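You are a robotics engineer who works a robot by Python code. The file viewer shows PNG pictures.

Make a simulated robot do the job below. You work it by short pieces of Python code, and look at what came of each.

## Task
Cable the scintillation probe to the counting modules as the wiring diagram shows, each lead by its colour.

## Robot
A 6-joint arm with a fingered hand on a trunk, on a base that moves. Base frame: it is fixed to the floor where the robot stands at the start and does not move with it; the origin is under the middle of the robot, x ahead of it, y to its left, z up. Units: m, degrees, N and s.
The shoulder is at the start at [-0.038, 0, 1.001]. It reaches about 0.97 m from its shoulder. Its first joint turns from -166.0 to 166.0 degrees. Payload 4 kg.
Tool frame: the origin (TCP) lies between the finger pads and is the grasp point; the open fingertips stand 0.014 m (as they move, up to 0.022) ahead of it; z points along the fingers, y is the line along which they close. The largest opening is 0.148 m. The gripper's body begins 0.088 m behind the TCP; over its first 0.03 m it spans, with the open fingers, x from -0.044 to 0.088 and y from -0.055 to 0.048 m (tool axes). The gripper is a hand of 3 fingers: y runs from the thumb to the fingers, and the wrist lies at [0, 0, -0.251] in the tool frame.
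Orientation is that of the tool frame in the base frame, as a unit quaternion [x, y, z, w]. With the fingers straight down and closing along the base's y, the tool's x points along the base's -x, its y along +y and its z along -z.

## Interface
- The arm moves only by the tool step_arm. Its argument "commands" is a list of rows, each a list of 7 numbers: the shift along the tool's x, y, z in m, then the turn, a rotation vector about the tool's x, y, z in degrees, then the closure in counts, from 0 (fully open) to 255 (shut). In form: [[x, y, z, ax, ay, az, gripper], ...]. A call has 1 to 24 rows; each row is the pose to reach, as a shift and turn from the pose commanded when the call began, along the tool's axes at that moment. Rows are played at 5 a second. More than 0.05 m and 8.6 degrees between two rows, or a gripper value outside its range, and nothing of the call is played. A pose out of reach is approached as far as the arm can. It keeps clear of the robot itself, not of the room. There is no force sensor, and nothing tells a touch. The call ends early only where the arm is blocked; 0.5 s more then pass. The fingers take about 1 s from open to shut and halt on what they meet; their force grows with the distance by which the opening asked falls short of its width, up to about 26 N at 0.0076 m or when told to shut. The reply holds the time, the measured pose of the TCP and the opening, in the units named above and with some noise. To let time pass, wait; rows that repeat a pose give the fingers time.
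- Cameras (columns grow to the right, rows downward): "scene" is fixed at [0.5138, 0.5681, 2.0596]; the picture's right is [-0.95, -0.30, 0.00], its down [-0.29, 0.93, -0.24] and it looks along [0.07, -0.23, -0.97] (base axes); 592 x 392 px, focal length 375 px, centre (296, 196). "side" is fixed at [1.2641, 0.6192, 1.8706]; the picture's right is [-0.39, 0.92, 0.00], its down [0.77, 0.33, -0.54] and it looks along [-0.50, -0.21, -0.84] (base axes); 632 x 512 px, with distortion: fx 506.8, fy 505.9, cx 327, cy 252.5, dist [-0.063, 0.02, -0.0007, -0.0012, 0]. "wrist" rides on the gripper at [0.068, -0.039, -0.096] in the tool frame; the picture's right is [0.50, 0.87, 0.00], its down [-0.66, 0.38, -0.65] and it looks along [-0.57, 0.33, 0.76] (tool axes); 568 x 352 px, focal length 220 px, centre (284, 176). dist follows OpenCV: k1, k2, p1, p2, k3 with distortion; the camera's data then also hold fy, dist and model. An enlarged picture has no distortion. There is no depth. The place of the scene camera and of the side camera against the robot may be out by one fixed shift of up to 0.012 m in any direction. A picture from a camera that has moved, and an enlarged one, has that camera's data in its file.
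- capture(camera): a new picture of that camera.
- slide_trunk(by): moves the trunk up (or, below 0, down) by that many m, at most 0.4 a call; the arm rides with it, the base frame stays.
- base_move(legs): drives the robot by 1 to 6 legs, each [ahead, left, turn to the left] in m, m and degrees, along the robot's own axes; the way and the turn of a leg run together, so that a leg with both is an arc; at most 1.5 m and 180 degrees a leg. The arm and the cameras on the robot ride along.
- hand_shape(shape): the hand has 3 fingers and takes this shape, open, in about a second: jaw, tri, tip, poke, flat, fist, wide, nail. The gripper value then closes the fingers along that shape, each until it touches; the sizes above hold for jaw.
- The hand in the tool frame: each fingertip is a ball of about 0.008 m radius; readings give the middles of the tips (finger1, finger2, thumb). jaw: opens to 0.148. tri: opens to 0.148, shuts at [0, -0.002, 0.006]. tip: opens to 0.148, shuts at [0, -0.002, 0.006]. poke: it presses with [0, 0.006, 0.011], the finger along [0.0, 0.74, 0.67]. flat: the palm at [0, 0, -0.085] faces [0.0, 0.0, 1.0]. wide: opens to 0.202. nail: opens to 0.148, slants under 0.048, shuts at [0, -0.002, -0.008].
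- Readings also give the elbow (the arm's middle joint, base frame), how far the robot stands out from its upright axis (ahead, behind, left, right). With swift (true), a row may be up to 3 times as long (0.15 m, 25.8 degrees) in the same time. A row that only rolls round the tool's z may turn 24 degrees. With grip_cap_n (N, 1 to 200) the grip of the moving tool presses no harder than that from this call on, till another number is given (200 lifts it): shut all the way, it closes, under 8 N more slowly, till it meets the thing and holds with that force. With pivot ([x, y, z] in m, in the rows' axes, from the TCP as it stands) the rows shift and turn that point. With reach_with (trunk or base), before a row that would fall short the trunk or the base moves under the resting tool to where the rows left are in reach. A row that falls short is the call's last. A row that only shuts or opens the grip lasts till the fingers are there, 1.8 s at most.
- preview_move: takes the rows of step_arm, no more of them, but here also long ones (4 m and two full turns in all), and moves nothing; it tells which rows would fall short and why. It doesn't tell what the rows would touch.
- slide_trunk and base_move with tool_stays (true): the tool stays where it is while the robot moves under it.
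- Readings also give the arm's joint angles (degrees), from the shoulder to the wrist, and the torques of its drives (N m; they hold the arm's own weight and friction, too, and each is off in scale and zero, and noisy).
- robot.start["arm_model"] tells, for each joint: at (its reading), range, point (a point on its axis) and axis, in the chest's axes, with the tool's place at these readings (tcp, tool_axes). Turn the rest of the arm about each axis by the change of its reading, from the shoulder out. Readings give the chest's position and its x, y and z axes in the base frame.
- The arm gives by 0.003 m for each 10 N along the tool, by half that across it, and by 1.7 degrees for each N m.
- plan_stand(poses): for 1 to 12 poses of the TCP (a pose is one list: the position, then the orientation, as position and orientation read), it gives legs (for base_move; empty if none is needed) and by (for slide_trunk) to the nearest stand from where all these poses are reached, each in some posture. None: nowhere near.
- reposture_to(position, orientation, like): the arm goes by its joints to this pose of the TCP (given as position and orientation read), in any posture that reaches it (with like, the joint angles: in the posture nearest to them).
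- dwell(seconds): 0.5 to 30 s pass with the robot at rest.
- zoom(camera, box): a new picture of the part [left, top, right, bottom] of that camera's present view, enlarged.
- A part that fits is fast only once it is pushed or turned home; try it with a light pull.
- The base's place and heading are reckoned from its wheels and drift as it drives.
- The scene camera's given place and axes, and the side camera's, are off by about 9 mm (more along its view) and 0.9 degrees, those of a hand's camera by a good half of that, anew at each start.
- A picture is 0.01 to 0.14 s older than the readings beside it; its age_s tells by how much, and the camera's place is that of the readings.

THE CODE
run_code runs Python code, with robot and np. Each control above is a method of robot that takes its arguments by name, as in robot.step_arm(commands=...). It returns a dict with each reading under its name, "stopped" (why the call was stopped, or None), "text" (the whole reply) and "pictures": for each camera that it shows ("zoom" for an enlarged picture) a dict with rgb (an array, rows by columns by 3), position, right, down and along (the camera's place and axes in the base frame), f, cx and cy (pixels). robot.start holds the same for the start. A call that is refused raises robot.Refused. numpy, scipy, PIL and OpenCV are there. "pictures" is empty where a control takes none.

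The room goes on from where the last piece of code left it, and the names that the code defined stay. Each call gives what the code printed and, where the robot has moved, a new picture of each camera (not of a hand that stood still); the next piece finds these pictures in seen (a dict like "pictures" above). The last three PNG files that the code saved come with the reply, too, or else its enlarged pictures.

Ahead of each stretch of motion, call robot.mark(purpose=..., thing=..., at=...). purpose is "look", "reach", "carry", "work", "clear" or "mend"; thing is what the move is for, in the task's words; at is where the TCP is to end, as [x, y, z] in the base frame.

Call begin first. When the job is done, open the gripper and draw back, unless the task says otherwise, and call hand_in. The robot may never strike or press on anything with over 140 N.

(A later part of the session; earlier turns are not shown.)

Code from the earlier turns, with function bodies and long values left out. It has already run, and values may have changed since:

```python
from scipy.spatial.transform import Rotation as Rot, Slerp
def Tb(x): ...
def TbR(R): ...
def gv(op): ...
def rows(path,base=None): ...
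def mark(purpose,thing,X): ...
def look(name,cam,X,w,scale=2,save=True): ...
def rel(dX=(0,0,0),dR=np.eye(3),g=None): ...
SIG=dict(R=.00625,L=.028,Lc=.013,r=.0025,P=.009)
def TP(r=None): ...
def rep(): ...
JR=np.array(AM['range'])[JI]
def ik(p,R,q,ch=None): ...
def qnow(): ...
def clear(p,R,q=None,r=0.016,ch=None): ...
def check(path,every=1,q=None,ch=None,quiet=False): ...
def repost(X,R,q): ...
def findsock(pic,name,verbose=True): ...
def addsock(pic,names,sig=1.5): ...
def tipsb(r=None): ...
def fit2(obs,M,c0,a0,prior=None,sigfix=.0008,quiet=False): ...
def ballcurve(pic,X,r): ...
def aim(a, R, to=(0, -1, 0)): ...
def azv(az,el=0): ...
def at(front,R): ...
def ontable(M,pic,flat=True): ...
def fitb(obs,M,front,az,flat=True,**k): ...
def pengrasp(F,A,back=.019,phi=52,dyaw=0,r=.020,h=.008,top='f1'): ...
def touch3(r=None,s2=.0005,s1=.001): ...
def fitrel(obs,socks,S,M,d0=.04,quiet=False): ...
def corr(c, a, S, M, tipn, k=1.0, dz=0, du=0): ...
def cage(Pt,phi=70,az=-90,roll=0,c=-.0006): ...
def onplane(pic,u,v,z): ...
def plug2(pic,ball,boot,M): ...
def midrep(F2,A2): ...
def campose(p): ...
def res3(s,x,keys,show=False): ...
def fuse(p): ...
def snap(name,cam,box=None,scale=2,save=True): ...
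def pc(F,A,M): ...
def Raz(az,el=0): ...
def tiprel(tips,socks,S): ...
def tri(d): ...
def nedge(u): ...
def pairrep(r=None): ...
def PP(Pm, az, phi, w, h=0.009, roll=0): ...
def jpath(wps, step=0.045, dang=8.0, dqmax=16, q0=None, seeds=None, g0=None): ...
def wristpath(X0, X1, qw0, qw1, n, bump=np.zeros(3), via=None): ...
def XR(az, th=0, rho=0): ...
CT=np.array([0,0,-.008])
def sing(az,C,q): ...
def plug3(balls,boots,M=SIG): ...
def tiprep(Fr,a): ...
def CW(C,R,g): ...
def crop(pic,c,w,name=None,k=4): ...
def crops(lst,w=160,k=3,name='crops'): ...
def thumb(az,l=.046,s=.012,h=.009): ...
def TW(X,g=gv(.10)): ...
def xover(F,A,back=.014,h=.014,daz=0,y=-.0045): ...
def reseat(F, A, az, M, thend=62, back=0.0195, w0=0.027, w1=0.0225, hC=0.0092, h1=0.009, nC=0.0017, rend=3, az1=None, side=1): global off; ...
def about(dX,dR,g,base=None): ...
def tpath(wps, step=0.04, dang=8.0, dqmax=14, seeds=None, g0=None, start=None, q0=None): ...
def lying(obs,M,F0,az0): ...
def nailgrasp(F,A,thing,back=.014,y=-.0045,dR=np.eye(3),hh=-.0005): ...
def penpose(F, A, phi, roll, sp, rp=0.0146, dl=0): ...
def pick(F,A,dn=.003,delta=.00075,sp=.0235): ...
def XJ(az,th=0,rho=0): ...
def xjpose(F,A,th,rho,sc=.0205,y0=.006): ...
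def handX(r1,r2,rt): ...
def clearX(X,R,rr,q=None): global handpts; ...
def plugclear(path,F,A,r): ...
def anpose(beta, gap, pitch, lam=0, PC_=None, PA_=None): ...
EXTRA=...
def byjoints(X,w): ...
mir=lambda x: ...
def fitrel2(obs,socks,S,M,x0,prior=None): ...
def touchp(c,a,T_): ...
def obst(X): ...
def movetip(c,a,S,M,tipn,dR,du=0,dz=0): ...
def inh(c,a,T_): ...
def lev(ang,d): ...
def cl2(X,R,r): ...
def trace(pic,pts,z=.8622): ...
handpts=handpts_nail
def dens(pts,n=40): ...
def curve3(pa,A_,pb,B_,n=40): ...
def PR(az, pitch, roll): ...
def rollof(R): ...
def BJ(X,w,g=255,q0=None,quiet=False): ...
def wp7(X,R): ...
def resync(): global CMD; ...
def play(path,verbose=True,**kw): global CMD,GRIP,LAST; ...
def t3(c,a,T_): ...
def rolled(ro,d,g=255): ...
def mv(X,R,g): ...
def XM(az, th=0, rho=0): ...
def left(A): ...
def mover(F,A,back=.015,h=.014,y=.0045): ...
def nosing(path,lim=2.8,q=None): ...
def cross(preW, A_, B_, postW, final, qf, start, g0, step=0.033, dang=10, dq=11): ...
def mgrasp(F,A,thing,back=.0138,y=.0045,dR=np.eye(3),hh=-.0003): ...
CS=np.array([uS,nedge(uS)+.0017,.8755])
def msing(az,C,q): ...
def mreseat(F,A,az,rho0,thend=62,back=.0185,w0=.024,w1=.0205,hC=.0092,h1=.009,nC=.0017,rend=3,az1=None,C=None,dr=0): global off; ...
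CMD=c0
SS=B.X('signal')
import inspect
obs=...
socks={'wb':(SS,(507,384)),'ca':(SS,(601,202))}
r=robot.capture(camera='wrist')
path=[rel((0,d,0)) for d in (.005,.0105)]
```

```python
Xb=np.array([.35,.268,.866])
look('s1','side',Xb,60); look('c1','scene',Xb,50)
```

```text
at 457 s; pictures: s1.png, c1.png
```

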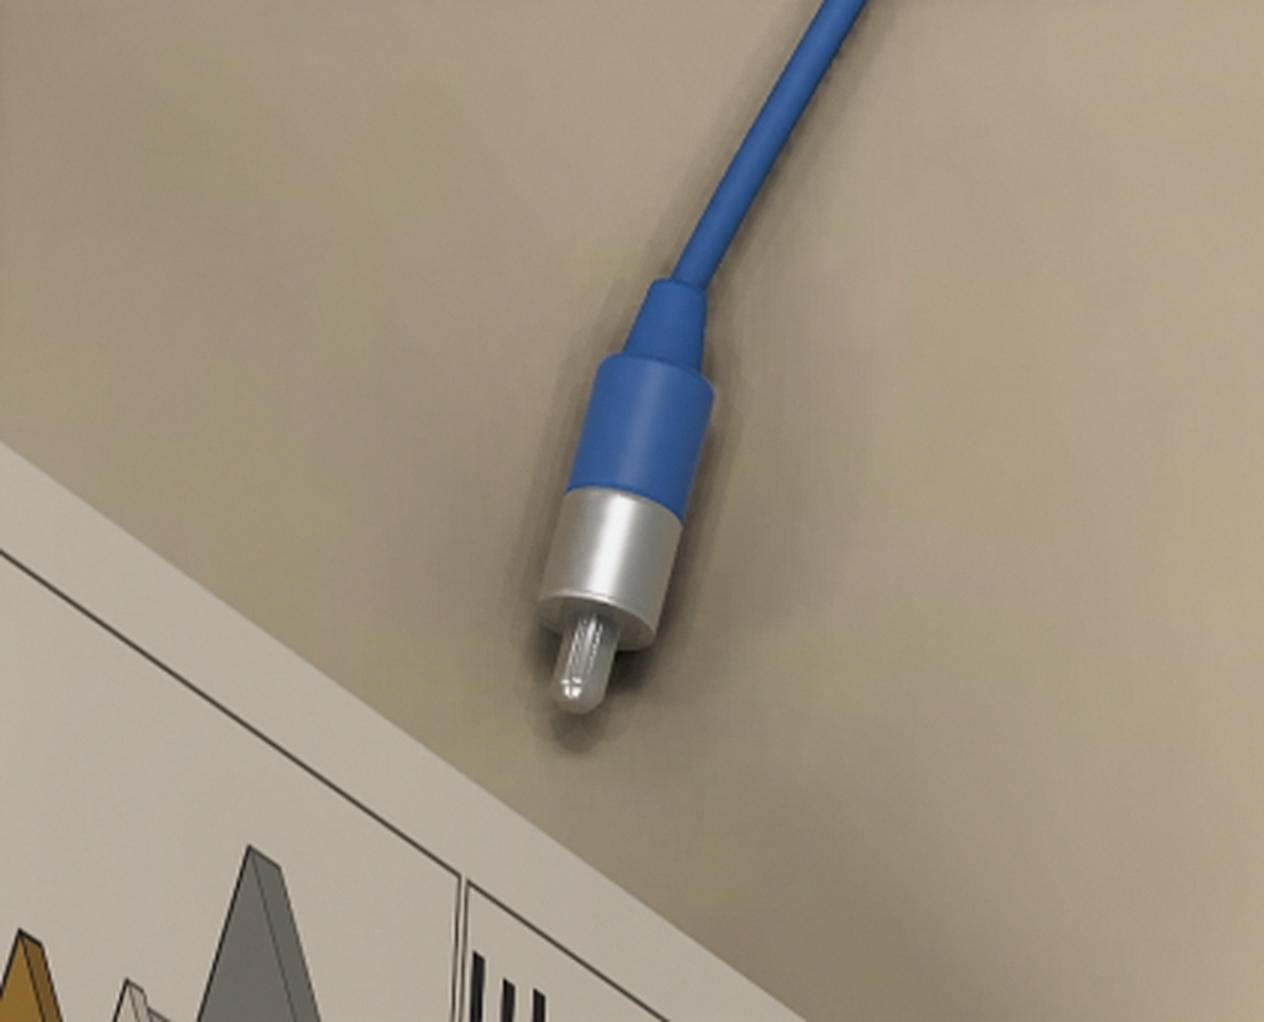

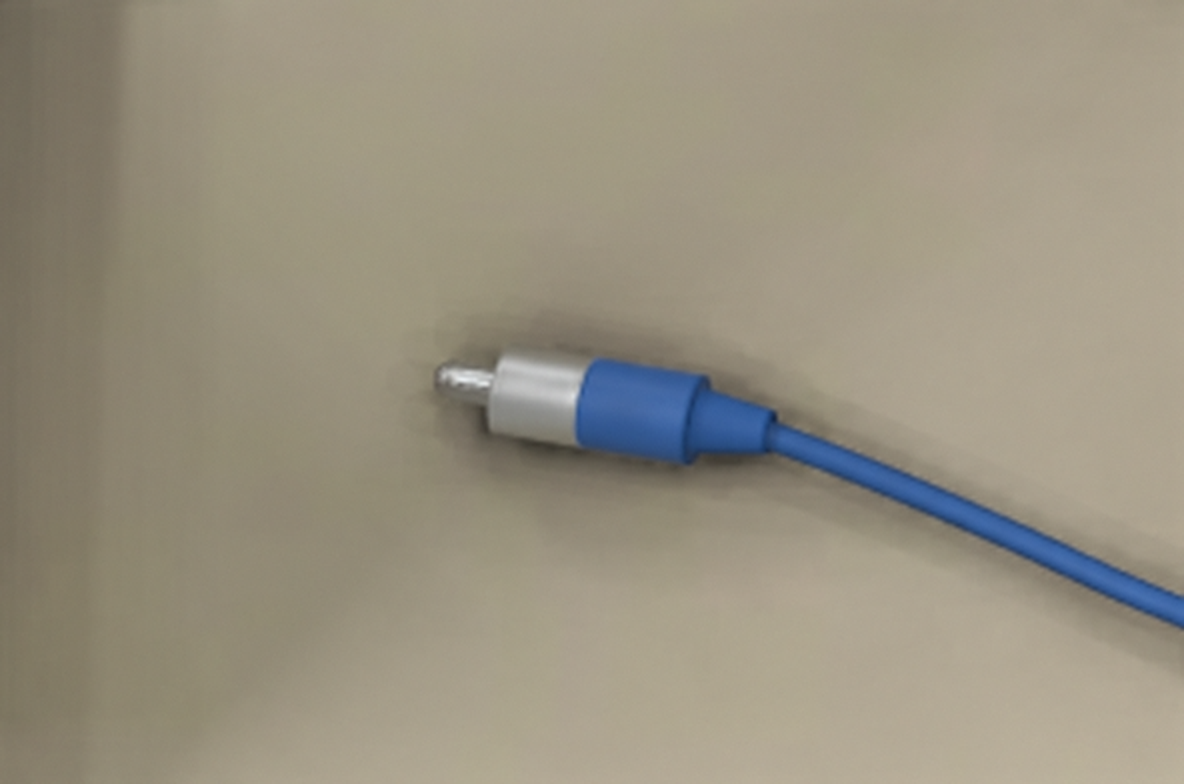

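```python
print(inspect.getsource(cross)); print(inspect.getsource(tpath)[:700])
zb=.86625
b1=onplane('s1',577,689,zb); e1=onplane('s1',680,290,zb); b2=onplane('c1',450,378,zb); e2=onplane('c1',772,432,zb)
print(b1,e1,b2,e2, tri({'s1':(577,689),'c1':(450,378)}))
for b_,e_ in ((b1,e1),(b2,e2)):
    A_=(b_-e_)/np.linalg.norm(b_-e_); print(np.linalg.norm(b_-e_),np.degrees(np.arctan2(A_[1],A_[0])),b_-A_*(SIG['P']-SIG['r']))
look('c2','scene',np.array([.17,.17,.87]),230); look('s2','side',np.array([.17,.17,.87]),260)
```

```text
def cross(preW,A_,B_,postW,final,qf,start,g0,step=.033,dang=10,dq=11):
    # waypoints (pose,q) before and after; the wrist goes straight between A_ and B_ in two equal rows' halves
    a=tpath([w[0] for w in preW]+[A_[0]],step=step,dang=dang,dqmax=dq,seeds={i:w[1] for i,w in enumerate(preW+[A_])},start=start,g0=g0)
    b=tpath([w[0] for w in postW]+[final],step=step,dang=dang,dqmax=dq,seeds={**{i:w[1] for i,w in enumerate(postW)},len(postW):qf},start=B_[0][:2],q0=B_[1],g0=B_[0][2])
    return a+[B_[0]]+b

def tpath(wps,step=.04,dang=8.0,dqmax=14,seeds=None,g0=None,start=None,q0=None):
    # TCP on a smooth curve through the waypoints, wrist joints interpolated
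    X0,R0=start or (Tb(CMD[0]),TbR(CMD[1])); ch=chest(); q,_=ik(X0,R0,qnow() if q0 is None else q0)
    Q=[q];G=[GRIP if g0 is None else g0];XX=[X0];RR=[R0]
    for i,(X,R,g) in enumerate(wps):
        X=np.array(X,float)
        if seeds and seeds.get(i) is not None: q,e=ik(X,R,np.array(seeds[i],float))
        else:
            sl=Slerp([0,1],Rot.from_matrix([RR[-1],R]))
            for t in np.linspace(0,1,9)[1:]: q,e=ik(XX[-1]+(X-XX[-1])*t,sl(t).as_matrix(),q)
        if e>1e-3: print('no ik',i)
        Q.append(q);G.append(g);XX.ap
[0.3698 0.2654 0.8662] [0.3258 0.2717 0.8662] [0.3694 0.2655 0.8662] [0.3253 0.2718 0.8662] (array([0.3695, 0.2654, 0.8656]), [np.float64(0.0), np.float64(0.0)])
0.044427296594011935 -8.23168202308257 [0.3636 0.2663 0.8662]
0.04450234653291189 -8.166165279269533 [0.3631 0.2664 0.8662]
at 457 s; pictures: c2.png, s2.png
```

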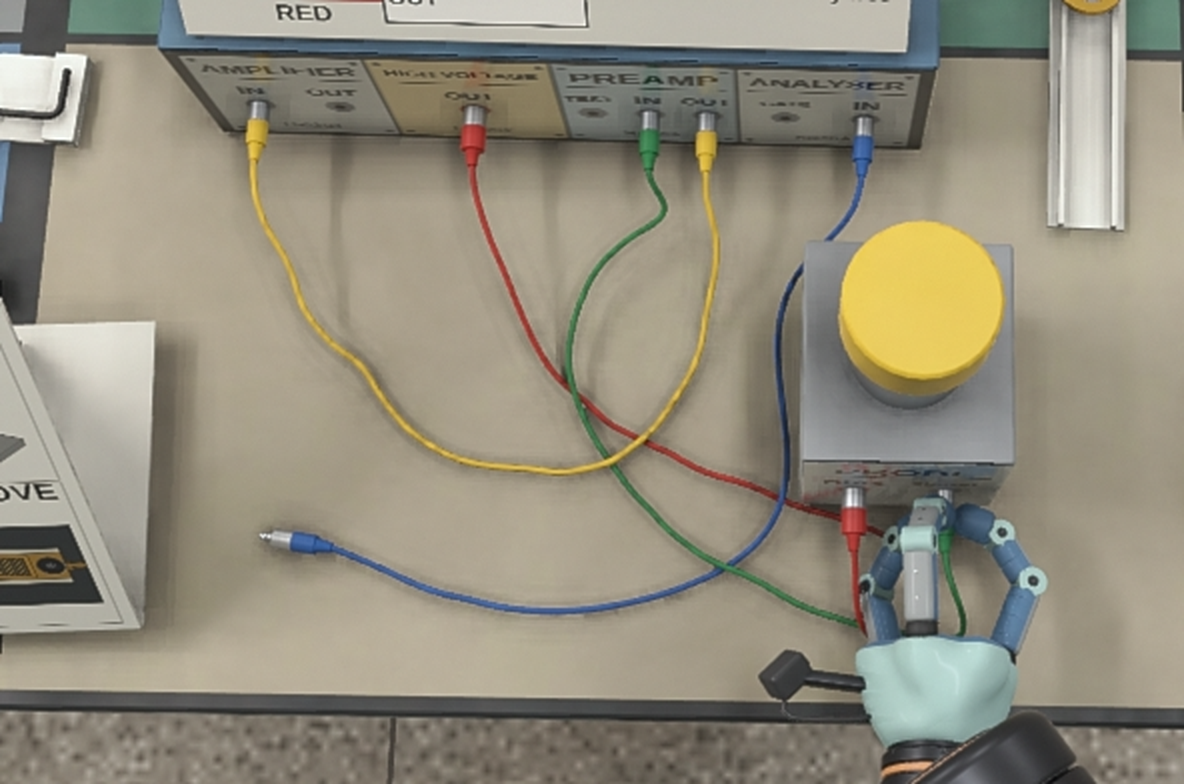

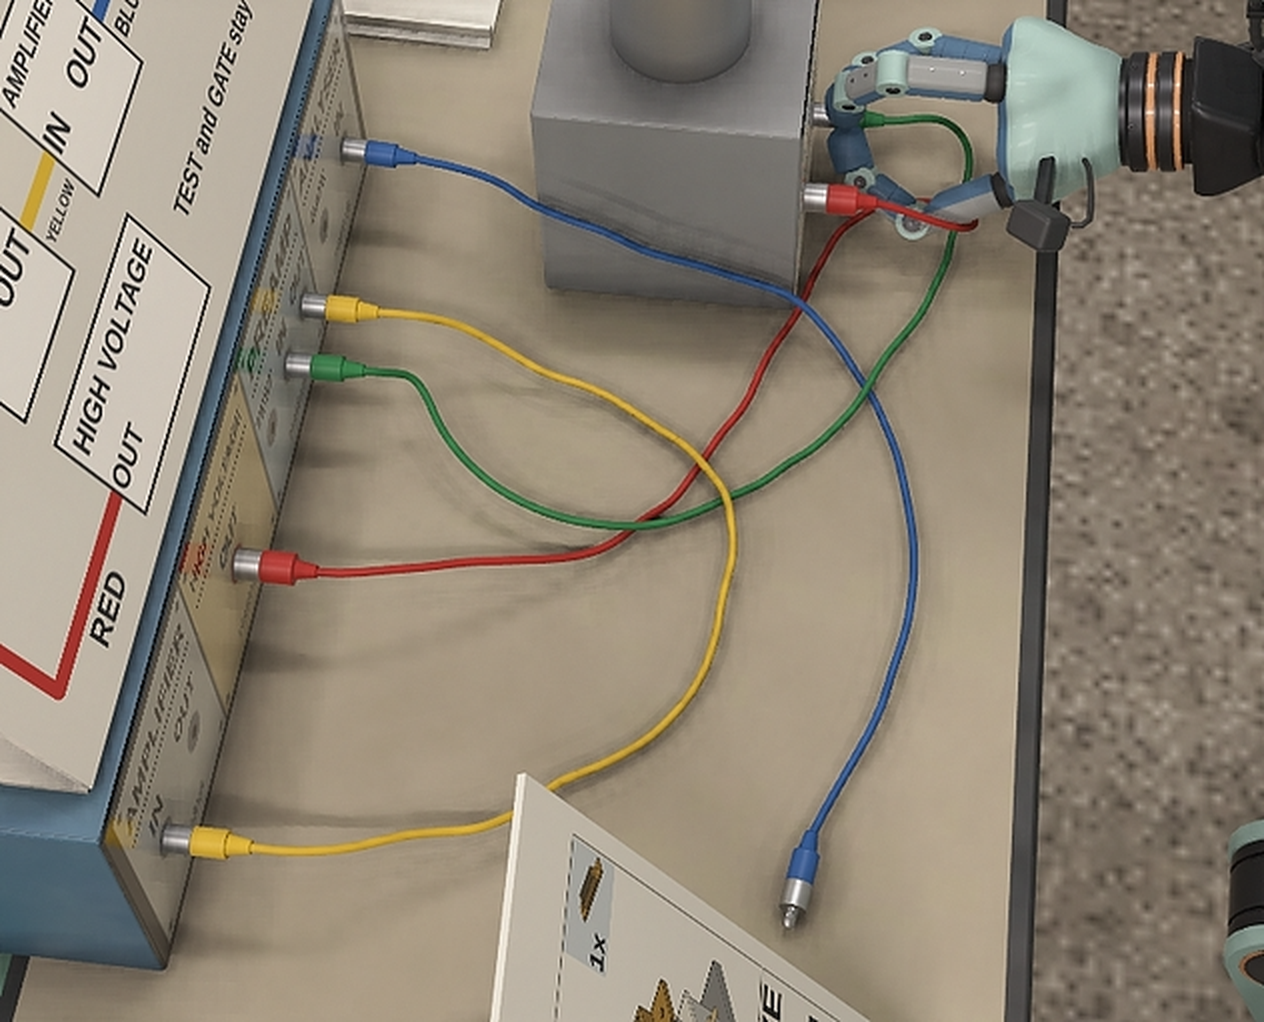

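```python
F=np.array([.3633,.2663,.86625]); A=azv(-8.2,0)
XH,RH=mover(F,A); qH,e=ik(XH,RH,np.array([0,50,115,-8,35,-30.])); print(XH,qH.round(1),e,clear(XH,RH,qH,.023))
p,R=TP(); print('thumb dir',(-R[:,1]).round(2))
for w in (.012,.022,.03):
    H_,Rr,Nm=handpts(.008+w/2); X=p+H_@R.T
    for nm in sorted(set(Nm)):
        if nm.startswith('f'):
            I=[i for i,n in enumerate(Nm) if n==nm]; 
            if nm=='f270': print(w,nm,X[I].round(3).tolist()[::2],Rr[I][::2])
```

```text
[0.3491 0.2729 0.874 ] [-16.3  30.5 122.3  -4.3  21.7 -30.6] 8.816067804910405e-09 {'table': (14, 'f30'), 'bin': (200, 'f150'), 'diag': (223, 'f150'), 'probe': (261, 'f270'), 'sign': (16, 'f30'), 'green': (253, 'f150'), 'gcord': (164, 'f270'), 'blue': (364, 'f150'), 'bcord': (242, 'f270'), 'yellow': (288, 'f150'), 'red': (177, 'f150'), 'yfar': (166, 'f150'), 'rplug': (280, 'f270'), 'rup': (284, 'f270'), 'rlow': (323, 'f270')}
thumb dir [ 0.67  0.13 -0.73]
0.012 f270 [[-0.035, 0.257, 0.905], [-0.028, 0.26, 0.896], [-0.02, 0.268, 0.89], [-0.012, 0.281, 0.885], [-0.012, 0.3, 0.889], [-0.018, 0.324, 0.902]] [0.009 0.009 0.011 0.011 0.011 0.011]
0.022 f270 [[-0.032, 0.258, 0.901], [-0.024, 0.26, 0.893], [-0.017, 0.268, 0.886], [-0.01, 0.282, 0.882], [-0.01, 0.3, 0.887], [-0.018, 0.325, 0.902]] [0.009 0.009 0.011 0.011 0.011 0.011]
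0.03 f270 [[-0.029, 0.258, 0.898], [-0.021, 0.261, 0.89], [-0.014, 0.269, 0.884], [-0.008, 0.282, 0.88], [-0.009, 0.301, 0.885], [-0.017, 0.325, 0.901]] [0.009 0.009 0.011 0.011 0.011 0.011]
at 457 s; pictures: none, as the robot has not moved
```

```python
for k in ('gcord','bcord'): EXTRA.pop(k,None)
EXTRA['gfar']=(np.array([SS+[0,t,0] for t in np.linspace(0,.03,6)]),.0063)
g1=gv(.022); g2=gv(.026); g3=gv(.03)
X0=Tb(CMD[0])+[0,-.0035,0]; R0=TbR(CMD[1])
rel_=[(X0,R0,255),(X0,R0,g1),(X0,R0,g1),(X0+[0,.005,0],R0,g1),(X0+[0,.013,.002],R0,g2),(X0+[-.004,.023,.008],R0,g2),(X0+[-.008,.031,.022],R0,g2),(X0+[-.01,.035,.045],R0,g2)]
q4,_=ik(*rel_[-1][:2],qnow())
w1=BJ([-.035,.295,1.01],[-44,-76,30],g2,q4); w2=BJ([.06,.31,1.035],[-28,-48,8],g3,w1[1]); w3=BJ([.17,.30,1.01],[-13,-22,-14],g3,w2[1])
A_=BJ([.25,.288,.965],[-6,-3,-26],g3,w3[1]); B_=BJ([.267,.285,.953],[-6,3,-26],g3,A_[1]); w5=BJ([.325,.277,.908],[-5,16,-29],g3,B_[1])
sw=cross([w1,w2,w3],A_,B_,[w5],(XH,RH,g3),qH,rel_[-1][:2],g2,step=.036,dang=8.2)
path=rel_+sw
check(path)
Rr_=Rot.from_matrix([p_[1] for p_ in path]); print(np.degrees((Rr_[:-1].inv()*Rr_[1:]).magnitude()).round(1)); print((np.linalg.norm(np.diff([p_[0] for p_ in path],axis=0),axis=1)*1e3).round(0))
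```

```text
[-0.035  0.295  1.01 ] [ 56.  30. 150. -44. -76.  30.] [-102.   20.   31.]
[0.06  0.31  1.035] [ 38.   6. 161. -28. -48.   8.] [-104.   35.   61.]
[0.17 0.3  1.01] [ 13.  -0. 157. -13. -22. -14.] [-95.  51.  82.]
[0.25  0.288 0.965] [ -2.   8. 146.  -6.  -3. -26.] [-85.  67.  91.]
[0.267 0.285 0.953] [ -5.  11. 142.  -6.   3. -26.] [-83.  72.  91.]
[0.325 0.277 0.908] [-13.  23. 130.  -5.  16. -29.] [-76.  84.  94.]
0 [-0.048  0.246  0.918] [ 55.  55. 132. -51. -88.  37.] dq 1 
1 [-0.048  0.246  0.918] [ 55.  55. 132. -51. -88.  37.] dq 0 
2 [-0.048  0.246  0.918] [ 55.  55. 132. -51. -88.  37.] dq 0 
3 [-0.048  0.251  0.918] [ 55.  55. 132. -52. -88.  37.] dq 1 
4 [-0.048  0.259  0.92 ] [ 57.  55. 133. -53. -88.  36.] dq 1 
5 [-0.052  0.269  0.926] [ 59.  54. 134. -55. -88.  36.] dq 2 
6 [-0.056  0.277  0.94 ] [ 60.  52. 135. -57. -87.  37.] dq 2 
7 [-0.058  0.281  0.963] [ 62.  47. 137. -58. -86.  38.] dq 4 
8 [-0.055  0.285  0.978] [ 61.  43. 141. -54. -84.  37.] dq 5 
9 [-0.042  0.292  1.003] [ 58.  34. 148. -47. -79.  32.] dq 9 BAD
10 [-0.025  0.298  1.016] [ 54.  27. 152. -41. -73.  27.] dq 7 BAD
11 [-0.004  0.303  1.024] [ 51.  20. 156. -37. -66.  22.] dq 7 BAD
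12 [0.02  0.307 1.031] [ 46.  14. 158. -34. -59.  17.] dq 7 BAD
13 [0.045 0.31  1.034] [ 41.   8. 160. -30. -52.  11.] dq 7 BAD
14 [0.072 0.31  1.035] [ 35.   4. 161. -26. -45.   5.] dq 7 BAD
15 [0.1   0.308 1.03 ] [ 28.   1. 161. -22. -38.  -0.] dq 7 BAD
16 [0.128 0.305 1.023] [ 22.  -0. 160. -18. -32.  -6.] dq 7 BAD
17 [0.156 0.302 1.015] [ 15.  -1. 158. -15. -25. -12.] dq 6 BAD
18 [0.184 0.298 1.005] [ 10.   0. 156. -12. -19. -16.] dq 7 BAD
19 [0.212 0.294 0.991] [  4.   2. 152.  -9. -12. -21.] dq 6 BAD
20 [0.238 0.29  0.974] [ -0.   6. 148.  -7.  -6. -24.] dq 6 BAD
21 [0.25  0.288 0.965] [ -2.   8. 146.  -6.  -3. -26.] dq 3 BAD
22 [0.267 0.285 0.953] [ -5.  11. 142.  -6.   3. -26.] dq 6 
23 [0.28  0.283 0.946] [ -7.  13. 140.  -6.   6. -27.] dq 3 
24 [0.303 0.28  0.928] [-10.  18. 135.  -5.  11. -28.] dq 5 
25 [0.325 0.277 0.908] [-13.  23. 130.  -5.  16. -29.] dq 5 
26 [0.342 0.274 0.885] [-15.  28. 125.  -5.  20. -30.] dq 5 
27 [0.349 0.273 0.874] [-16.  31. 122.  -4.  22. -31.] dq 3 
rows 28 max dq 9 {'table': (9, 'f270', 1), 'bin': (200, 'f150', 27), 'diag': (220, 'f150', 25), 'probe': (2, 'f30', 1), 'sign': (16, 'f30', 27), 'green': (232, 'f150', 22), 'blue': (200, 'f30', 1), 'yellow': (250, 'f30', 1), 'red': (175, 'f150', 26), 'yfar': (166, 'f150', 27), 'rplug': (15, 'f270', 0), 'rup': (-12, 'f270', 1), 'rlow': (15, 'f270', 0), 'gfar': (-4, 'tip', 0)}
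[0.  0.  0.  0.  0.  0.  0.  4.1 8.1 8.1 8.1 8.1 8.1 8.1 8.1 8.1 8.1 8.1 8.1 8.1 3.7 5.6 3.3 6.4 6.  5.3 2.1]
[ 0.  0.  5.  8. 12. 17. 23. 16. 29. 22. 24. 25. 26. 27. 28. 29. 30. 30. 31. 32. 15. 21. 15. 29. 29. 29. 13.]
at 457 s; pictures: none, as the robot has not moved
```

```python
w1=BJ([-.045,.29,.995],[-56,-70,32],g2,q4); w2=BJ([.03,.285,.985],[-46,-44,16],g3,w1[1]); w3=BJ([.135,.26,.965],[-26,-20,-6],g3,w2[1])
A_=BJ([.225,.258,.945],[-10,-3,-22],g3,w3[1]); B_=BJ([.243,.259,.939],[-10,3,-22],g3,A_[1]); w5=BJ([.315,.268,.908],[-6,15,-28],g3,B_[1])
sw=cross([w1,w2,w3],A_,B_,[w5],(XH,RH,g3),qH,rel_[-1][:2],g2,step=.036,dang=8.2)
path=rel_+sw
check(path); check(sw,q=q4,quiet=True)
Rr_=Rot.from_matrix([p_[1] for p_ in path]); print(np.degrees((Rr_[:-1].inv()*Rr_[1:]).magnitude()).round(1)); print((np.linalg.norm(np.diff([p_[0] for p_ in path],axis=0),axis=1)*1e3).round(0)); print(JR)
```

```text
[-0.045  0.29   0.995] [ 60.  32. 143. -56. -70.  32.] [-94.  23.  33.]
[0.03  0.285 0.985] [ 44.  17. 149. -46. -44.  16.] [-95.  42.  57.]
[0.135 0.26  0.965] [ 18.  13. 147. -26. -20.  -6.] [-94.  56.  81.]
[0.225 0.258 0.945] [  1.  14. 141. -10.  -3. -22.] [-89.  68.  91.]
[0.243 0.259 0.939] [ -2.  16. 138. -10.   3. -22.] [-89.  72.  93.]
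[0.315 0.268 0.908] [-12.  23. 129.  -6.  15. -28.] [-80.  83.  97.]
0 [-0.048  0.246  0.918] [ 55.  55. 132. -51. -88.  37.] dq 1 
1 [-0.048  0.246  0.918] [ 55.  55. 132. -51. -88.  37.] dq 0 
2 [-0.048  0.246  0.918] [ 55.  55. 132. -51. -88.  37.] dq 0 
3 [-0.048  0.251  0.918] [ 55.  55. 132. -52. -88.  37.] dq 1 
4 [-0.048  0.259  0.92 ] [ 57.  55. 133. -53. -88.  36.] dq 1 
5 [-0.052  0.269  0.926] [ 59.  54. 134. -55. -88.  36.] dq 2 
6 [-0.056  0.277  0.94 ] [ 60.  52. 135. -57. -87.  37.] dq 2 
7 [-0.058  0.281  0.963] [ 62.  47. 137. -58. -86.  38.] dq 4 
8 [-0.057  0.284  0.974] [ 62.  43. 139. -58. -82.  37.] dq 4 
9 [-0.051  0.289  0.991] [ 61.  36. 142. -57. -75.  34.] dq 8 
10 [-0.041  0.29   0.995] [ 59.  30. 144. -56. -68.  31.] dq 7 
11 [-0.025  0.289  0.993] [ 56.  26. 146. -53. -60.  27.] dq 7 BAD
12 [-0.003  0.288  0.99 ] [ 51.  22. 148. -51. -53.  23.] dq 7 BAD
13 [0.021 0.286 0.986] [ 46.  18. 149. -47. -46.  18.] dq 7 BAD
14 [0.046 0.282 0.982] [ 40.  16. 150. -43. -40.  13.] dq 7 BAD
15 [0.074 0.274 0.977] [ 33.  14. 149. -38. -33.   7.] dq 7 BAD
16 [0.105 0.265 0.971] [ 25.  13. 148. -32. -26.   0.] dq 8 BAD
17 [0.139 0.26  0.964] [ 17.  12. 146. -25. -19.  -7.] dq 8 BAD
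18 [0.174 0.259 0.957] [ 10.  13. 145. -19. -12. -13.] dq 7 
19 [0.209 0.258 0.949] [  4.  14. 142. -13.  -6. -19.] dq 6 
20 [0.225 0.258 0.945] [  1.  14. 141. -10.  -3. -22.] dq 3 
21 [0.243 0.259 0.939] [ -2.  16. 138. -10.   3. -22.] dq 6 
22 [0.259 0.261 0.935] [ -4.  17. 136.  -9.   5. -23.] dq 2 
23 [0.288 0.265 0.923] [ -8.  19. 133.  -7.  10. -26.] dq 5 
24 [0.316 0.268 0.907] [-12.  23. 129.  -6.  15. -28.] dq 5 
25 [0.34  0.272 0.885] [-15.  28. 124.  -5.  20. -30.] dq 5 
26 [0.349 0.273 0.874] [-16.  31. 122.  -4.  22. -31.] dq 2 
rows 27 max dq 8 {'table': (9, 'f270', 1), 'bin': (200, 'f150', 25), 'diag': (210, 'f150', 22), 'probe': (2, 'f30', 1), 'sign': (16, 'f30', 26), 'green': (192, 'f150', 19), 'blue': (200, 'f30', 1), 'yellow': (209, 'f150', 18), 'red': (164, 'f150', 23), 'yfar': (166, 'f150', 26), 'rplug': (15, 'f270', 0), 'rup': (-12, 'f270', 1), 'rlow': (15, 'f270', 0), 'gfar': (-4, 'tip', 0)}
rows 19 max dq 8 {'table': (14, 'f30', 18), 'bin': (200, 'f150', 17), 'diag': (210, 'f150', 14), 'probe': (18, 'f150', 7), 'sign': (16, 'f30', 18), 'green': (192, 'f150', 11), 'blue': (221, 'f150', 8), 'yellow': (209, 'f150', 10), 'red': (164, 'f150', 15), 'yfar': (166, 'f150', 18), 'rplug': (41, 'f270', 0), 'rup': (29, 'f270', 0), 'rlow': (46, 'f270', 0), 'gfar': (36, 'f270', 0)}
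[0.  0.  0.  0.  0.  0.  0.  4.1 8.2 8.2 8.2 8.2 8.2 8.2 8.2 8.2 8.2 7.7 7.  3.  5.1 3.3 6.6 6.5 6.2 2.6]
[ 0.  0.  5.  8. 12. 17. 23. 12. 19. 10. 17. 22. 24. 25. 29. 33. 35. 36. 36. 16. 19. 16. 32. 32. 32. 15.]
[[-164.  164.]
 [ -84.  118.]
 [   2.  147.]
 [-164.  164.]
 [-115.  115.]
 [-172.  172.]]
at 457 s; pictures: none, as the robot has not moved
```

```python
w1=BJ([-.05,.292,.992],[-54,-66,32],g2,q4); w2=BJ([-.015,.298,.995],[-44,-34,17],g3,w1[1])
A_=BJ([.075,.29,.975],[-28,-3,-3],g3,w2[1]); B_=BJ([.098,.288,.97],[-28,3,-3],g3,A_[1]); w5=BJ([.27,.277,.925],[-10,17,-22],g3,B_[1])
sw=cross([w1,w2],A_,B_,[w5],(XH,RH,g3),qH,rel_[-1][:2],g2,step=.04,dang=8.2)
path=rel_+sw
check(path); check(sw,q=q4,quiet=True)
Rr_=Rot.from_matrix([p_[1] for p_ in path]); print(np.degrees((Rr_[:-1].inv()*Rr_[1:]).magnitude()).round(1)); print((np.linalg.norm(np.diff([p_[0] for p_ in path],axis=0),axis=1)*1e3).round(0))
```

```text
[-0.05   0.292  0.992] [ 59.  30. 144. -54. -66.  32.] [-96.  26.  34.]
[-0.015  0.298  0.995] [ 46.  14. 147. -44. -34.  17.] [-105.   46.   63.]
[0.075 0.29  0.975] [ 23.   9. 143. -28.  -3.  -3.] [-113.   64.   93.]
[0.098 0.288 0.97 ] [ 18.  10. 141. -28.   3.  -3.] [-115.   68.   99.]
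[0.27  0.277 0.925] [ -7.  19. 132. -10.  17. -22.] [-100.   83.  110.]
0 [-0.048  0.246  0.918] [ 55.  55. 132. -51. -88.  37.] dq 1 
1 [-0.048  0.246  0.918] [ 55.  55. 132. -51. -88.  37.] dq 0 
2 [-0.048  0.246  0.918] [ 55.  55. 132. -51. -88.  37.] dq 0 
3 [-0.048  0.251  0.918] [ 55.  55. 132. -52. -88.  37.] dq 1 
4 [-0.048  0.259  0.92 ] [ 57.  55. 133. -53. -88.  36.] dq 1 
5 [-0.052  0.269  0.926] [ 59.  54. 134. -55. -88.  36.] dq 2 
6 [-0.056  0.277  0.94 ] [ 60.  52. 135. -57. -87.  37.] dq 2 
7 [-0.058  0.281  0.963] [ 62.  47. 137. -58. -86.  38.] dq 4 
8 [-0.058  0.284  0.971] [ 62.  44. 139. -57. -82.  37.] dq 4 
9 [-0.055  0.288  0.984] [ 61.  37. 141. -56. -75.  35.] dq 7 
10 [-0.051  0.292  0.992] [ 59.  31. 143. -54. -67.  33.] dq 7 
11 [-0.046  0.294  0.993] [ 57.  26. 145. -53. -60.  30.] dq 7 
12 [-0.039  0.296  0.994] [ 55.  22. 146. -50. -52.  26.] dq 8 BAD
13 [-0.03   0.297  0.995] [ 51.  18. 146. -48. -45.  23.] dq 8 BAD
14 [-0.02   0.298  0.995] [ 47.  15. 147. -45. -37.  19.] dq 8 BAD
15 [-0.006  0.298  0.994] [ 42.  12. 147. -42. -29.  14.] dq 8 BAD
16 [0.013 0.297 0.991] [ 37.  10. 146. -38. -21.   9.] dq 8 BAD
17 [0.036 0.295 0.986] [ 31.   9. 145. -34. -13.   4.] dq 8 BAD
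18 [0.062 0.292 0.978] [ 25.   9. 144. -30.  -6.  -1.] dq 7 
19 [0.075 0.29  0.975] [ 23.   9. 143. -28.  -3.  -3.] dq 3 
20 [0.098 0.288 0.97 ] [ 18.  10. 141. -28.   3.  -3.] dq 6 
21 [0.117 0.287 0.968] [ 15.  10. 141. -26.   5.  -5.] dq 3 
22 [0.156 0.284 0.961] [  9.  11. 139. -21.   8.  -9.] dq 6 
23 [0.194 0.282 0.951] [  3.  13. 138. -17.  11. -14.] dq 6 
24 [0.232 0.279 0.94 ] [ -2.  15. 135. -13.  14. -18.] dq 5 
25 [0.268 0.277 0.926] [ -7.  19. 132. -10.  17. -22.] dq 5 
26 [0.303 0.275 0.908] [-11.  23. 128.  -7.  19. -26.] dq 4 
27 [0.335 0.274 0.885] [-15.  28. 124.  -5.  21. -29.] dq 5 
28 [0.349 0.273 0.874] [-16.  31. 122.  -4.  22. -31.] dq 2 
rows 29 max dq 8 {'table': (9, 'f270', 1), 'bin': (200, 'f150', 28), 'diag': (218, 'f150', 26), 'probe': (2, 'f30', 1), 'sign': (16, 'f30', 28), 'green': (203, 'f150', 24), 'blue': (200, 'f30', 1), 'yellow': (222, 'f150', 23), 'red': (167, 'f150', 26), 'yfar': (166, 'f150', 28), 'rplug': (15, 'f270', 0), 'rup': (-12, 'f270', 1), 'rlow': (15, 'f270', 0), 'gfar': (-4, 'tip', 0)}
rows 21 max dq 8 {'table': (14, 'f30', 20), 'bin': (200, 'f150', 20), 'diag': (218, 'f150', 18), 'probe': (23, 'f150', 11), 'sign': (16, 'f30', 20), 'green': (203, 'f150', 16), 'blue': (230, 'f150', 12), 'yellow': (222, 'f150', 15), 'red': (167, 'f150', 18), 'yfar': (166, 'f150', 20), 'rplug': (39, 'f270', 0), 'rup': (27, 'f270', 0), 'rlow': (44, 'f270', 0), 'gfar': (33, 'f270', 0)}
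[0.  0.  0.  0.  0.  0.  0.  3.8 7.6 7.6 7.6 7.6 7.6 7.6 7.6 7.6 7.6 7.6 3.4 5.8 3.  6.2 6.4 6.5 6.5 6.3 5.9 2.5]
[ 0.  0.  5.  8. 12. 17. 23.  8. 14.  9.  6.  7.  9. 11. 14. 19. 24. 27. 13. 24. 20. 39. 39. 39. 39. 39. 39. 18.]
at 457 s; pictures: none, as the robot has not moved
```

```python
X1=X0+[0,.0015,0]
rel_=[(X1,R0,g1),(X1,R0,g1),(X0+[0,.006,0],R0,g1),(X0+[0,.013,.002],R0,g2),(X0+[-.004,.023,.008],R0,g2),(X0+[-.008,.031,.022],R0,g2),(X0+[-.01,.035,.045],R0,g2)]
w1=BJ([-.055,.288,.988],[-54,-66,32],g2,q4); w2=BJ([-.03,.293,.99],[-44,-34,17],g3,w1[1])
A_=BJ([.065,.287,.972],[-28,-3,-3],g3,w2[1]); B_=BJ([.089,.286,.968],[-28,3,-3],g3,A_[1]); w5=BJ([.27,.277,.925],[-10,17,-22],g3,B_[1])
sw=cross([w1,w2],A_,B_,[w5],(XH,RH,g3),qH,rel_[-1][:2],g2,step=.04,dang=8.3)
check(sw,q=q4,every=3)
pv=robot.preview_move(commands=rows((rel_+sw)[:24])); print(pv['text'][:300])
if 'every row' in pv['text']:
    mark('clear','green lead',rel_[-1][0]); play(rel_+sw[:2])
    look('sb','side',SS+[0,.025,0],110)
```

```text
[-0.055  0.288  0.988] [ 59.  31. 143. -54. -66.  32.] [-96.  26.  34.]
[-0.03   0.293  0.99 ] [ 46.  16. 145. -44. -34.  17.] [-106.   46.   63.]
[0.065 0.287 0.972] [ 24.  10. 142. -28.  -3.  -3.] [-114.   65.   93.]
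[0.089 0.286 0.968] [ 19.  10. 140. -28.   3.  -3.] [-117.   68.  100.]
[0.27  0.277 0.925] [ -7.  19. 132. -10.  17. -22.] [-100.   83.  110.]
0 [-0.058  0.283  0.969] [ 61.  44. 138. -57. -82.  37.] dq 4 
3 [-0.053  0.289  0.989] [ 57.  28. 143. -53. -60.  30.] dq 7 
6 [-0.034  0.293  0.99 ] [ 48.  17. 145. -45. -37.  19.] dq 8 
9 [0.022 0.291 0.981] [ 33.  11. 143. -34. -13.   4.] dq 8 
12 [0.089 0.286 0.968] [ 19.  10. 140. -28.   3.  -3.] dq 6 
15 [0.176 0.282 0.955] [  6.  12. 138. -19.  10. -12.] dq 5 
18 [0.277 0.277 0.922] [ -8.  20. 131.  -9.  17. -23.] dq 4 
21 [0.349 0.273 0.874] [-16.  31. 122.  -4.  22. -31.] dq 2 
rows 22 max dq 8 {'table': (14, 'f30', 21), 'bin': (200, 'f150', 21), 'diag': (218, 'f150', 19), 'probe': (19, 'f150', 11), 'sign': (16, 'f30', 21), 'green': (203, 'f150', 16), 'blue': (226, 'f150', 12), 'yellow': (221, 'f150', 15), 'red': (167, 'f150', 19), 'yfar': (166, 'f150', 21), 'rplug': (38, 'f270', 0), 'rup': (25, 'f270', 0), 'rlow': (42, 'f270', 0), 'gfar': (32, 'f270', 0)}
every row is in reach
fingertips at the last pose, as now bent (base frame): [[0.744, 0.483, 0.955], [0.735, 0.467, 0.956], [0.728, 0.488, 0.952]]
t 459.4 stopped None TCP [-0.0574  0.2839  0.9788] z [-0.0707 -0.9382 -0.3388] yaz -156.9 w 0.0262
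  cmd-meas mm [0.2972 1.6961 2.3824] deg [-0.0194  0.0697  0.0247]
  tips [[0.0181, 0.0111, -0.0088], [-0.0195, 0.0117, -0.0083], [0.0001, -0.021, -0.008]] q [60.1, 38.1, 0.0, 140.4, -55.4, -75.0, 35.0] tau [1.17, -18.6, -0.2, -1.59, 0.06, -0.65, 0.16]
at 459 s; pictures: scene, wrist, side, sb.png
```

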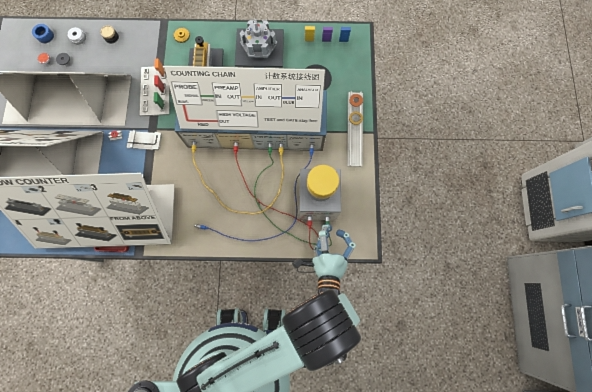

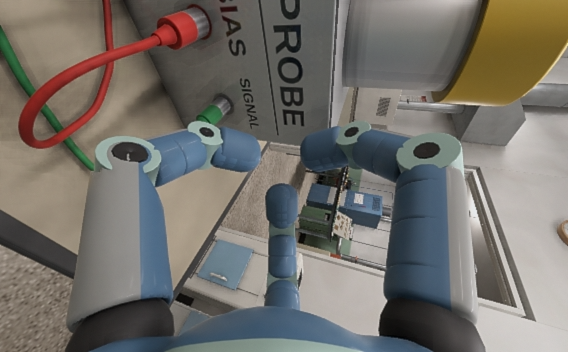

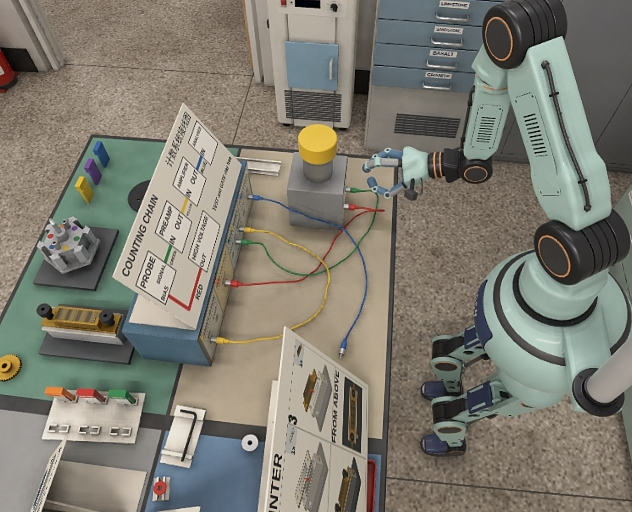

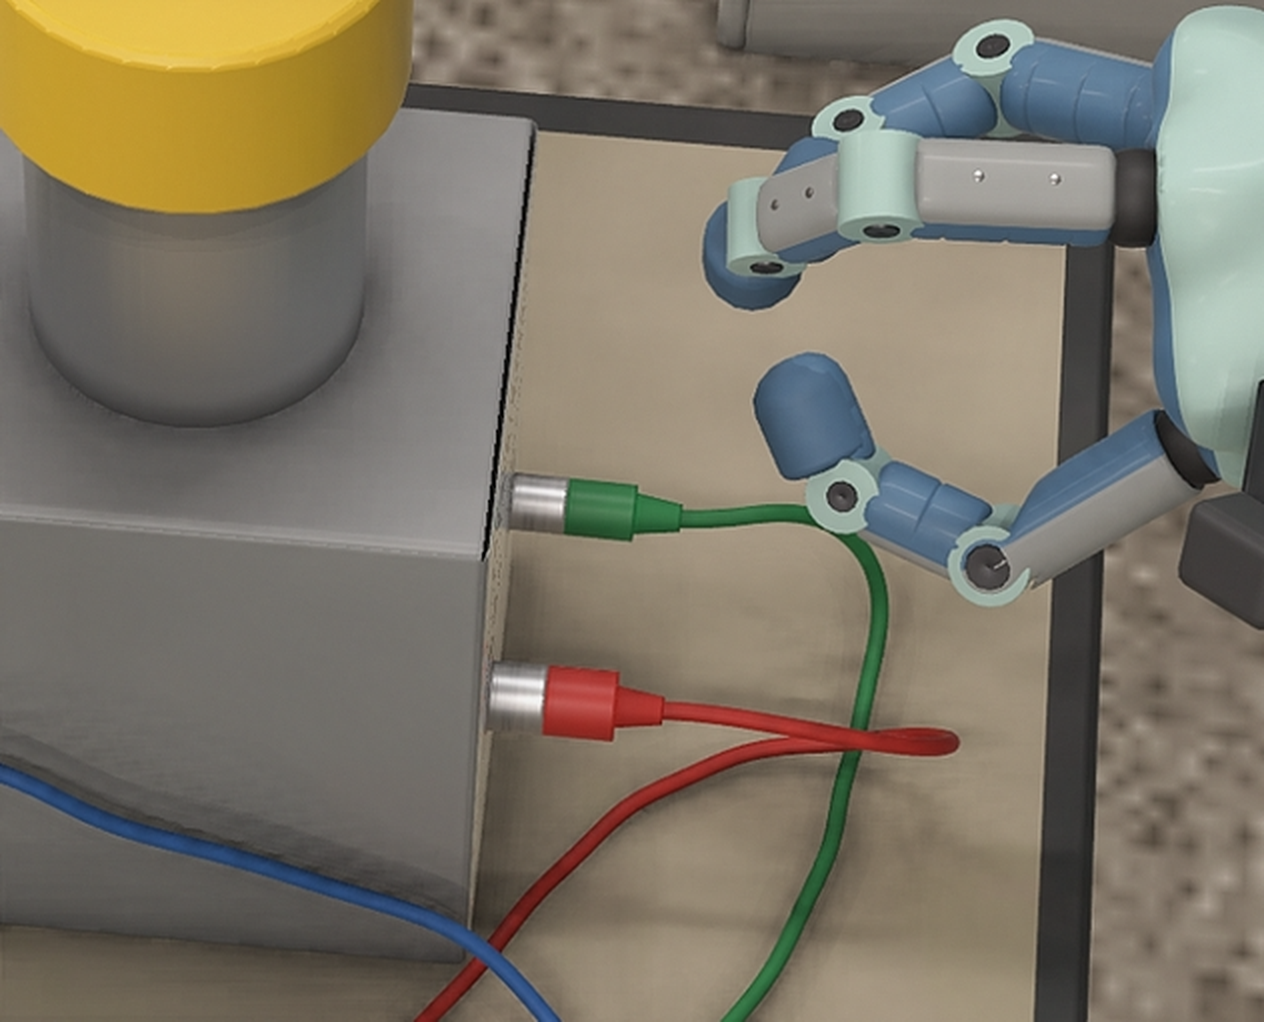

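```python
rest=sw[2:]
pv=robot.preview_move(commands=rows(rest)); print(pv['text'][:200])
if 'every row' in pv['text']:
    mark('reach','blue lead',XH); play(rest)
    snap('w1','wrist',[184,60,404,196]); look('s1','side',Xb,70); look('c1','scene',Xb,70)
```

```text
every row is in reach
fingertips at the last pose, as now bent (base frame): [[0.888, 0.526, 0.882], [0.875, 0.492, 0.882], [0.851, 0.521, 0.882]]
t 463.7 stopped None TCP [0.3513 0.2737 0.8736] z [ 0.  0. -1.] yaz -38.1 w 0.0289
  cmd-meas mm [-2.1902 -0.8028  0.4   ] deg [ 0.      0.     -0.1374]
  tips [[0.0201, 0.0109, -0.0077], [-0.0191, 0.0121, -0.0088], [0.0004, -0.0238, -0.0079]] q [-16.5, 30.8, 0.0, 122.1, -4.4, 21.7, -30.5] tau [-0.63, -19.97, -0.19, -2.9, 0.22, -0.01, 0.05]
at 464 s; pictures: scene, wrist, side, w1.png, s1.png, c1.png
```

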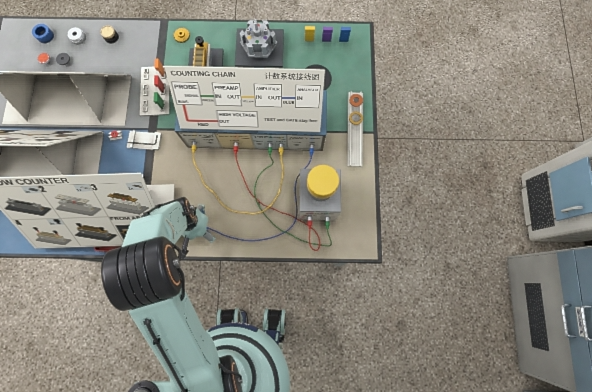

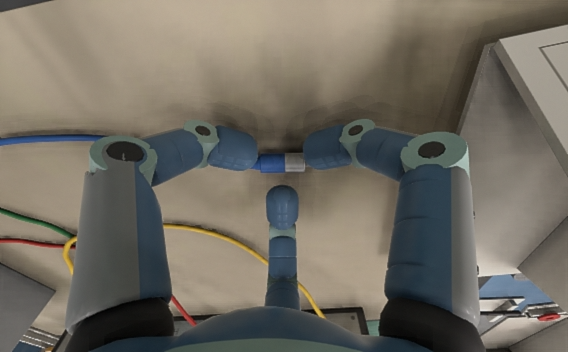

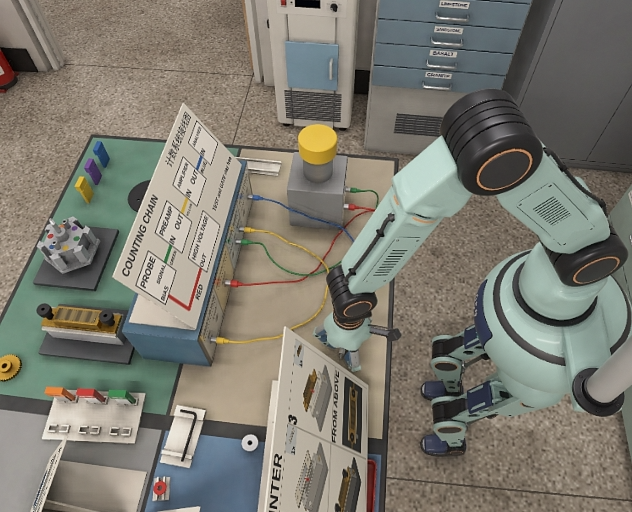

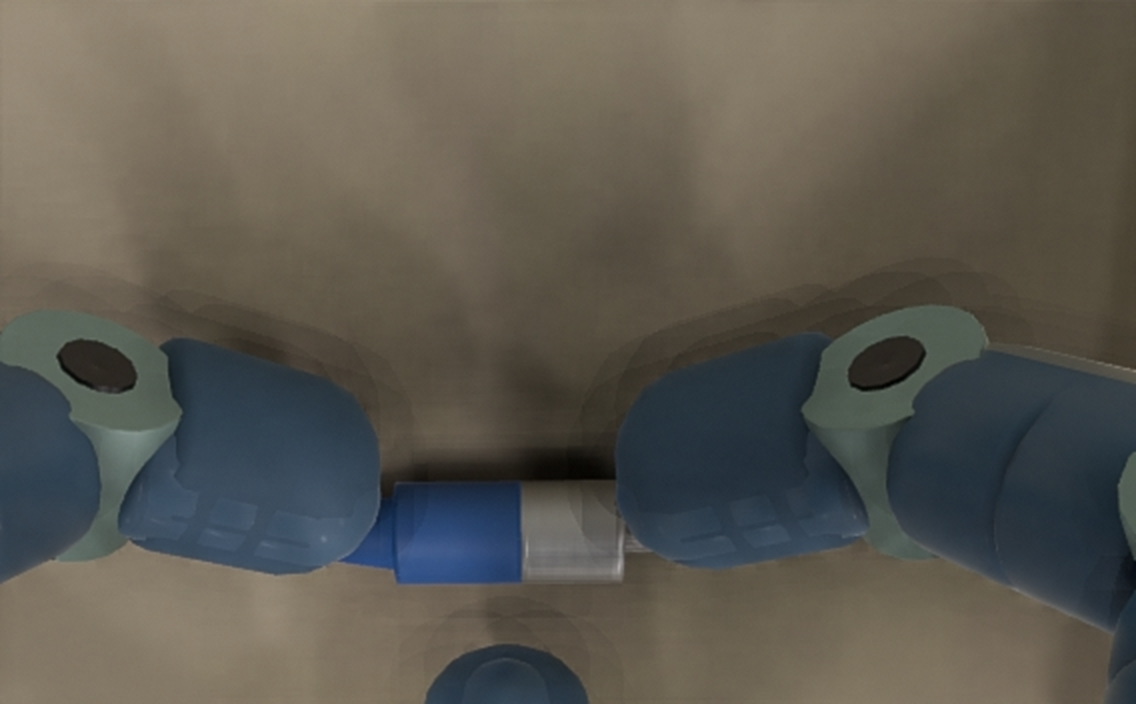

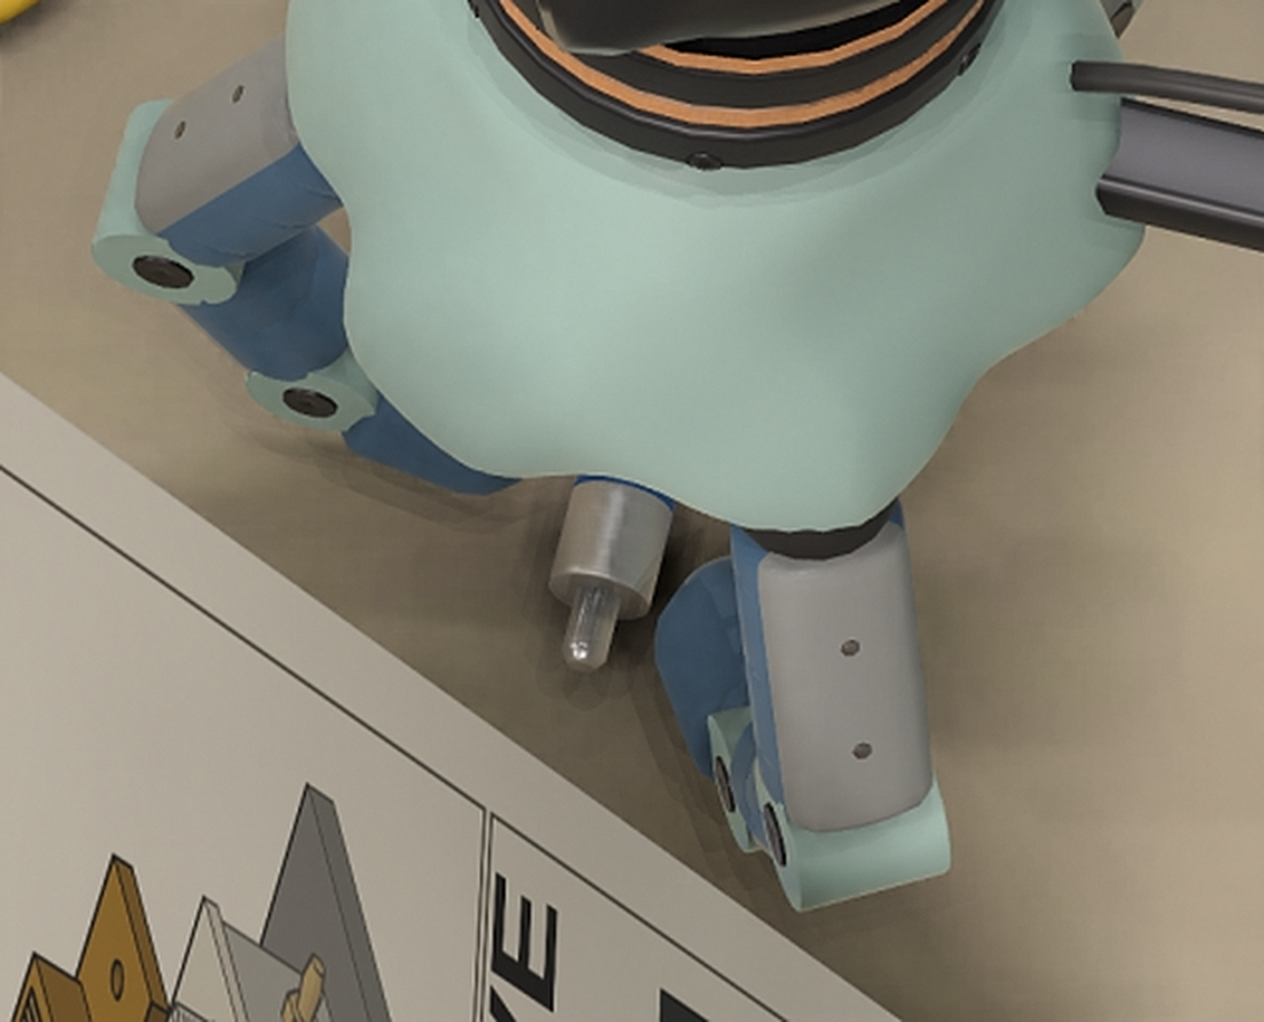

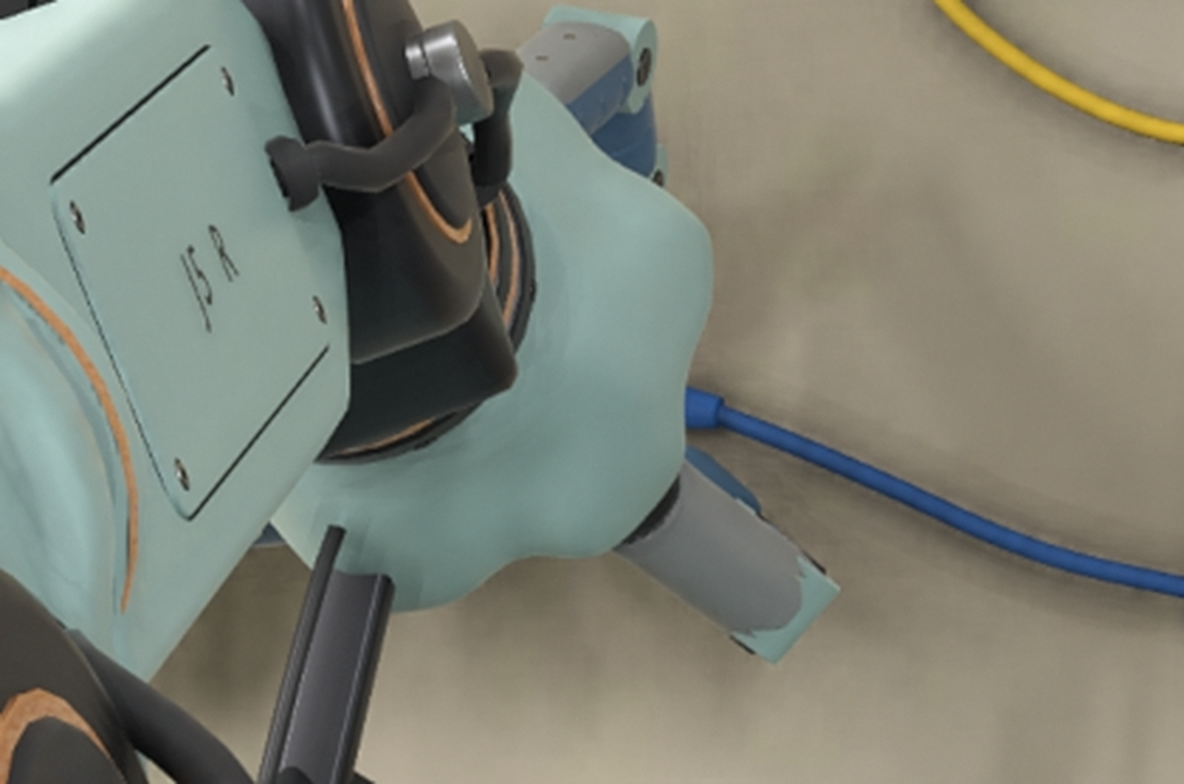

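```python
obs=[('w1','body',410,483),('w1','body',600,480),('w1','body',410,583),('w1','body',610,582),('w1','col',522,530),('w1','rear',394,535),('w1','front',625,555)]
F2,A2=lying(obs,SIG,F,-8.2); print(F2,np.degrees(np.arctan2(A2[1],A2[0])), TP()[0], Tb(CMD[0]))
print(CT,CS)
```

```text
tool: front [ 2.4 14.5  6.8] axis [0.486 0.874 0.01 ] | bench front [0.3639 0.2674 0.8662] tip [0.3726 0.266  0.8661] az -9.0 el -0.6
 res [-2.1 -0.6 -1.1 -1.3  1.2 -1.4  0.1 -0.1 -1. ]
   f1 along 5.3 dist 22.5 height 14.6
   f2 along -12.7 dist 23.5 height 15.5
   th along -34.6 dist 22.1 height 14.4
[0.3639 0.2674 0.8662] -8.988520686182921 [0.351  0.2745 0.873 ] [0.3491 0.2729 0.874 ]
[ 0.     0.    -0.008] [0.383  0.3747 0.8755]
at 464 s; pictures: none, as the robot has not moved
```

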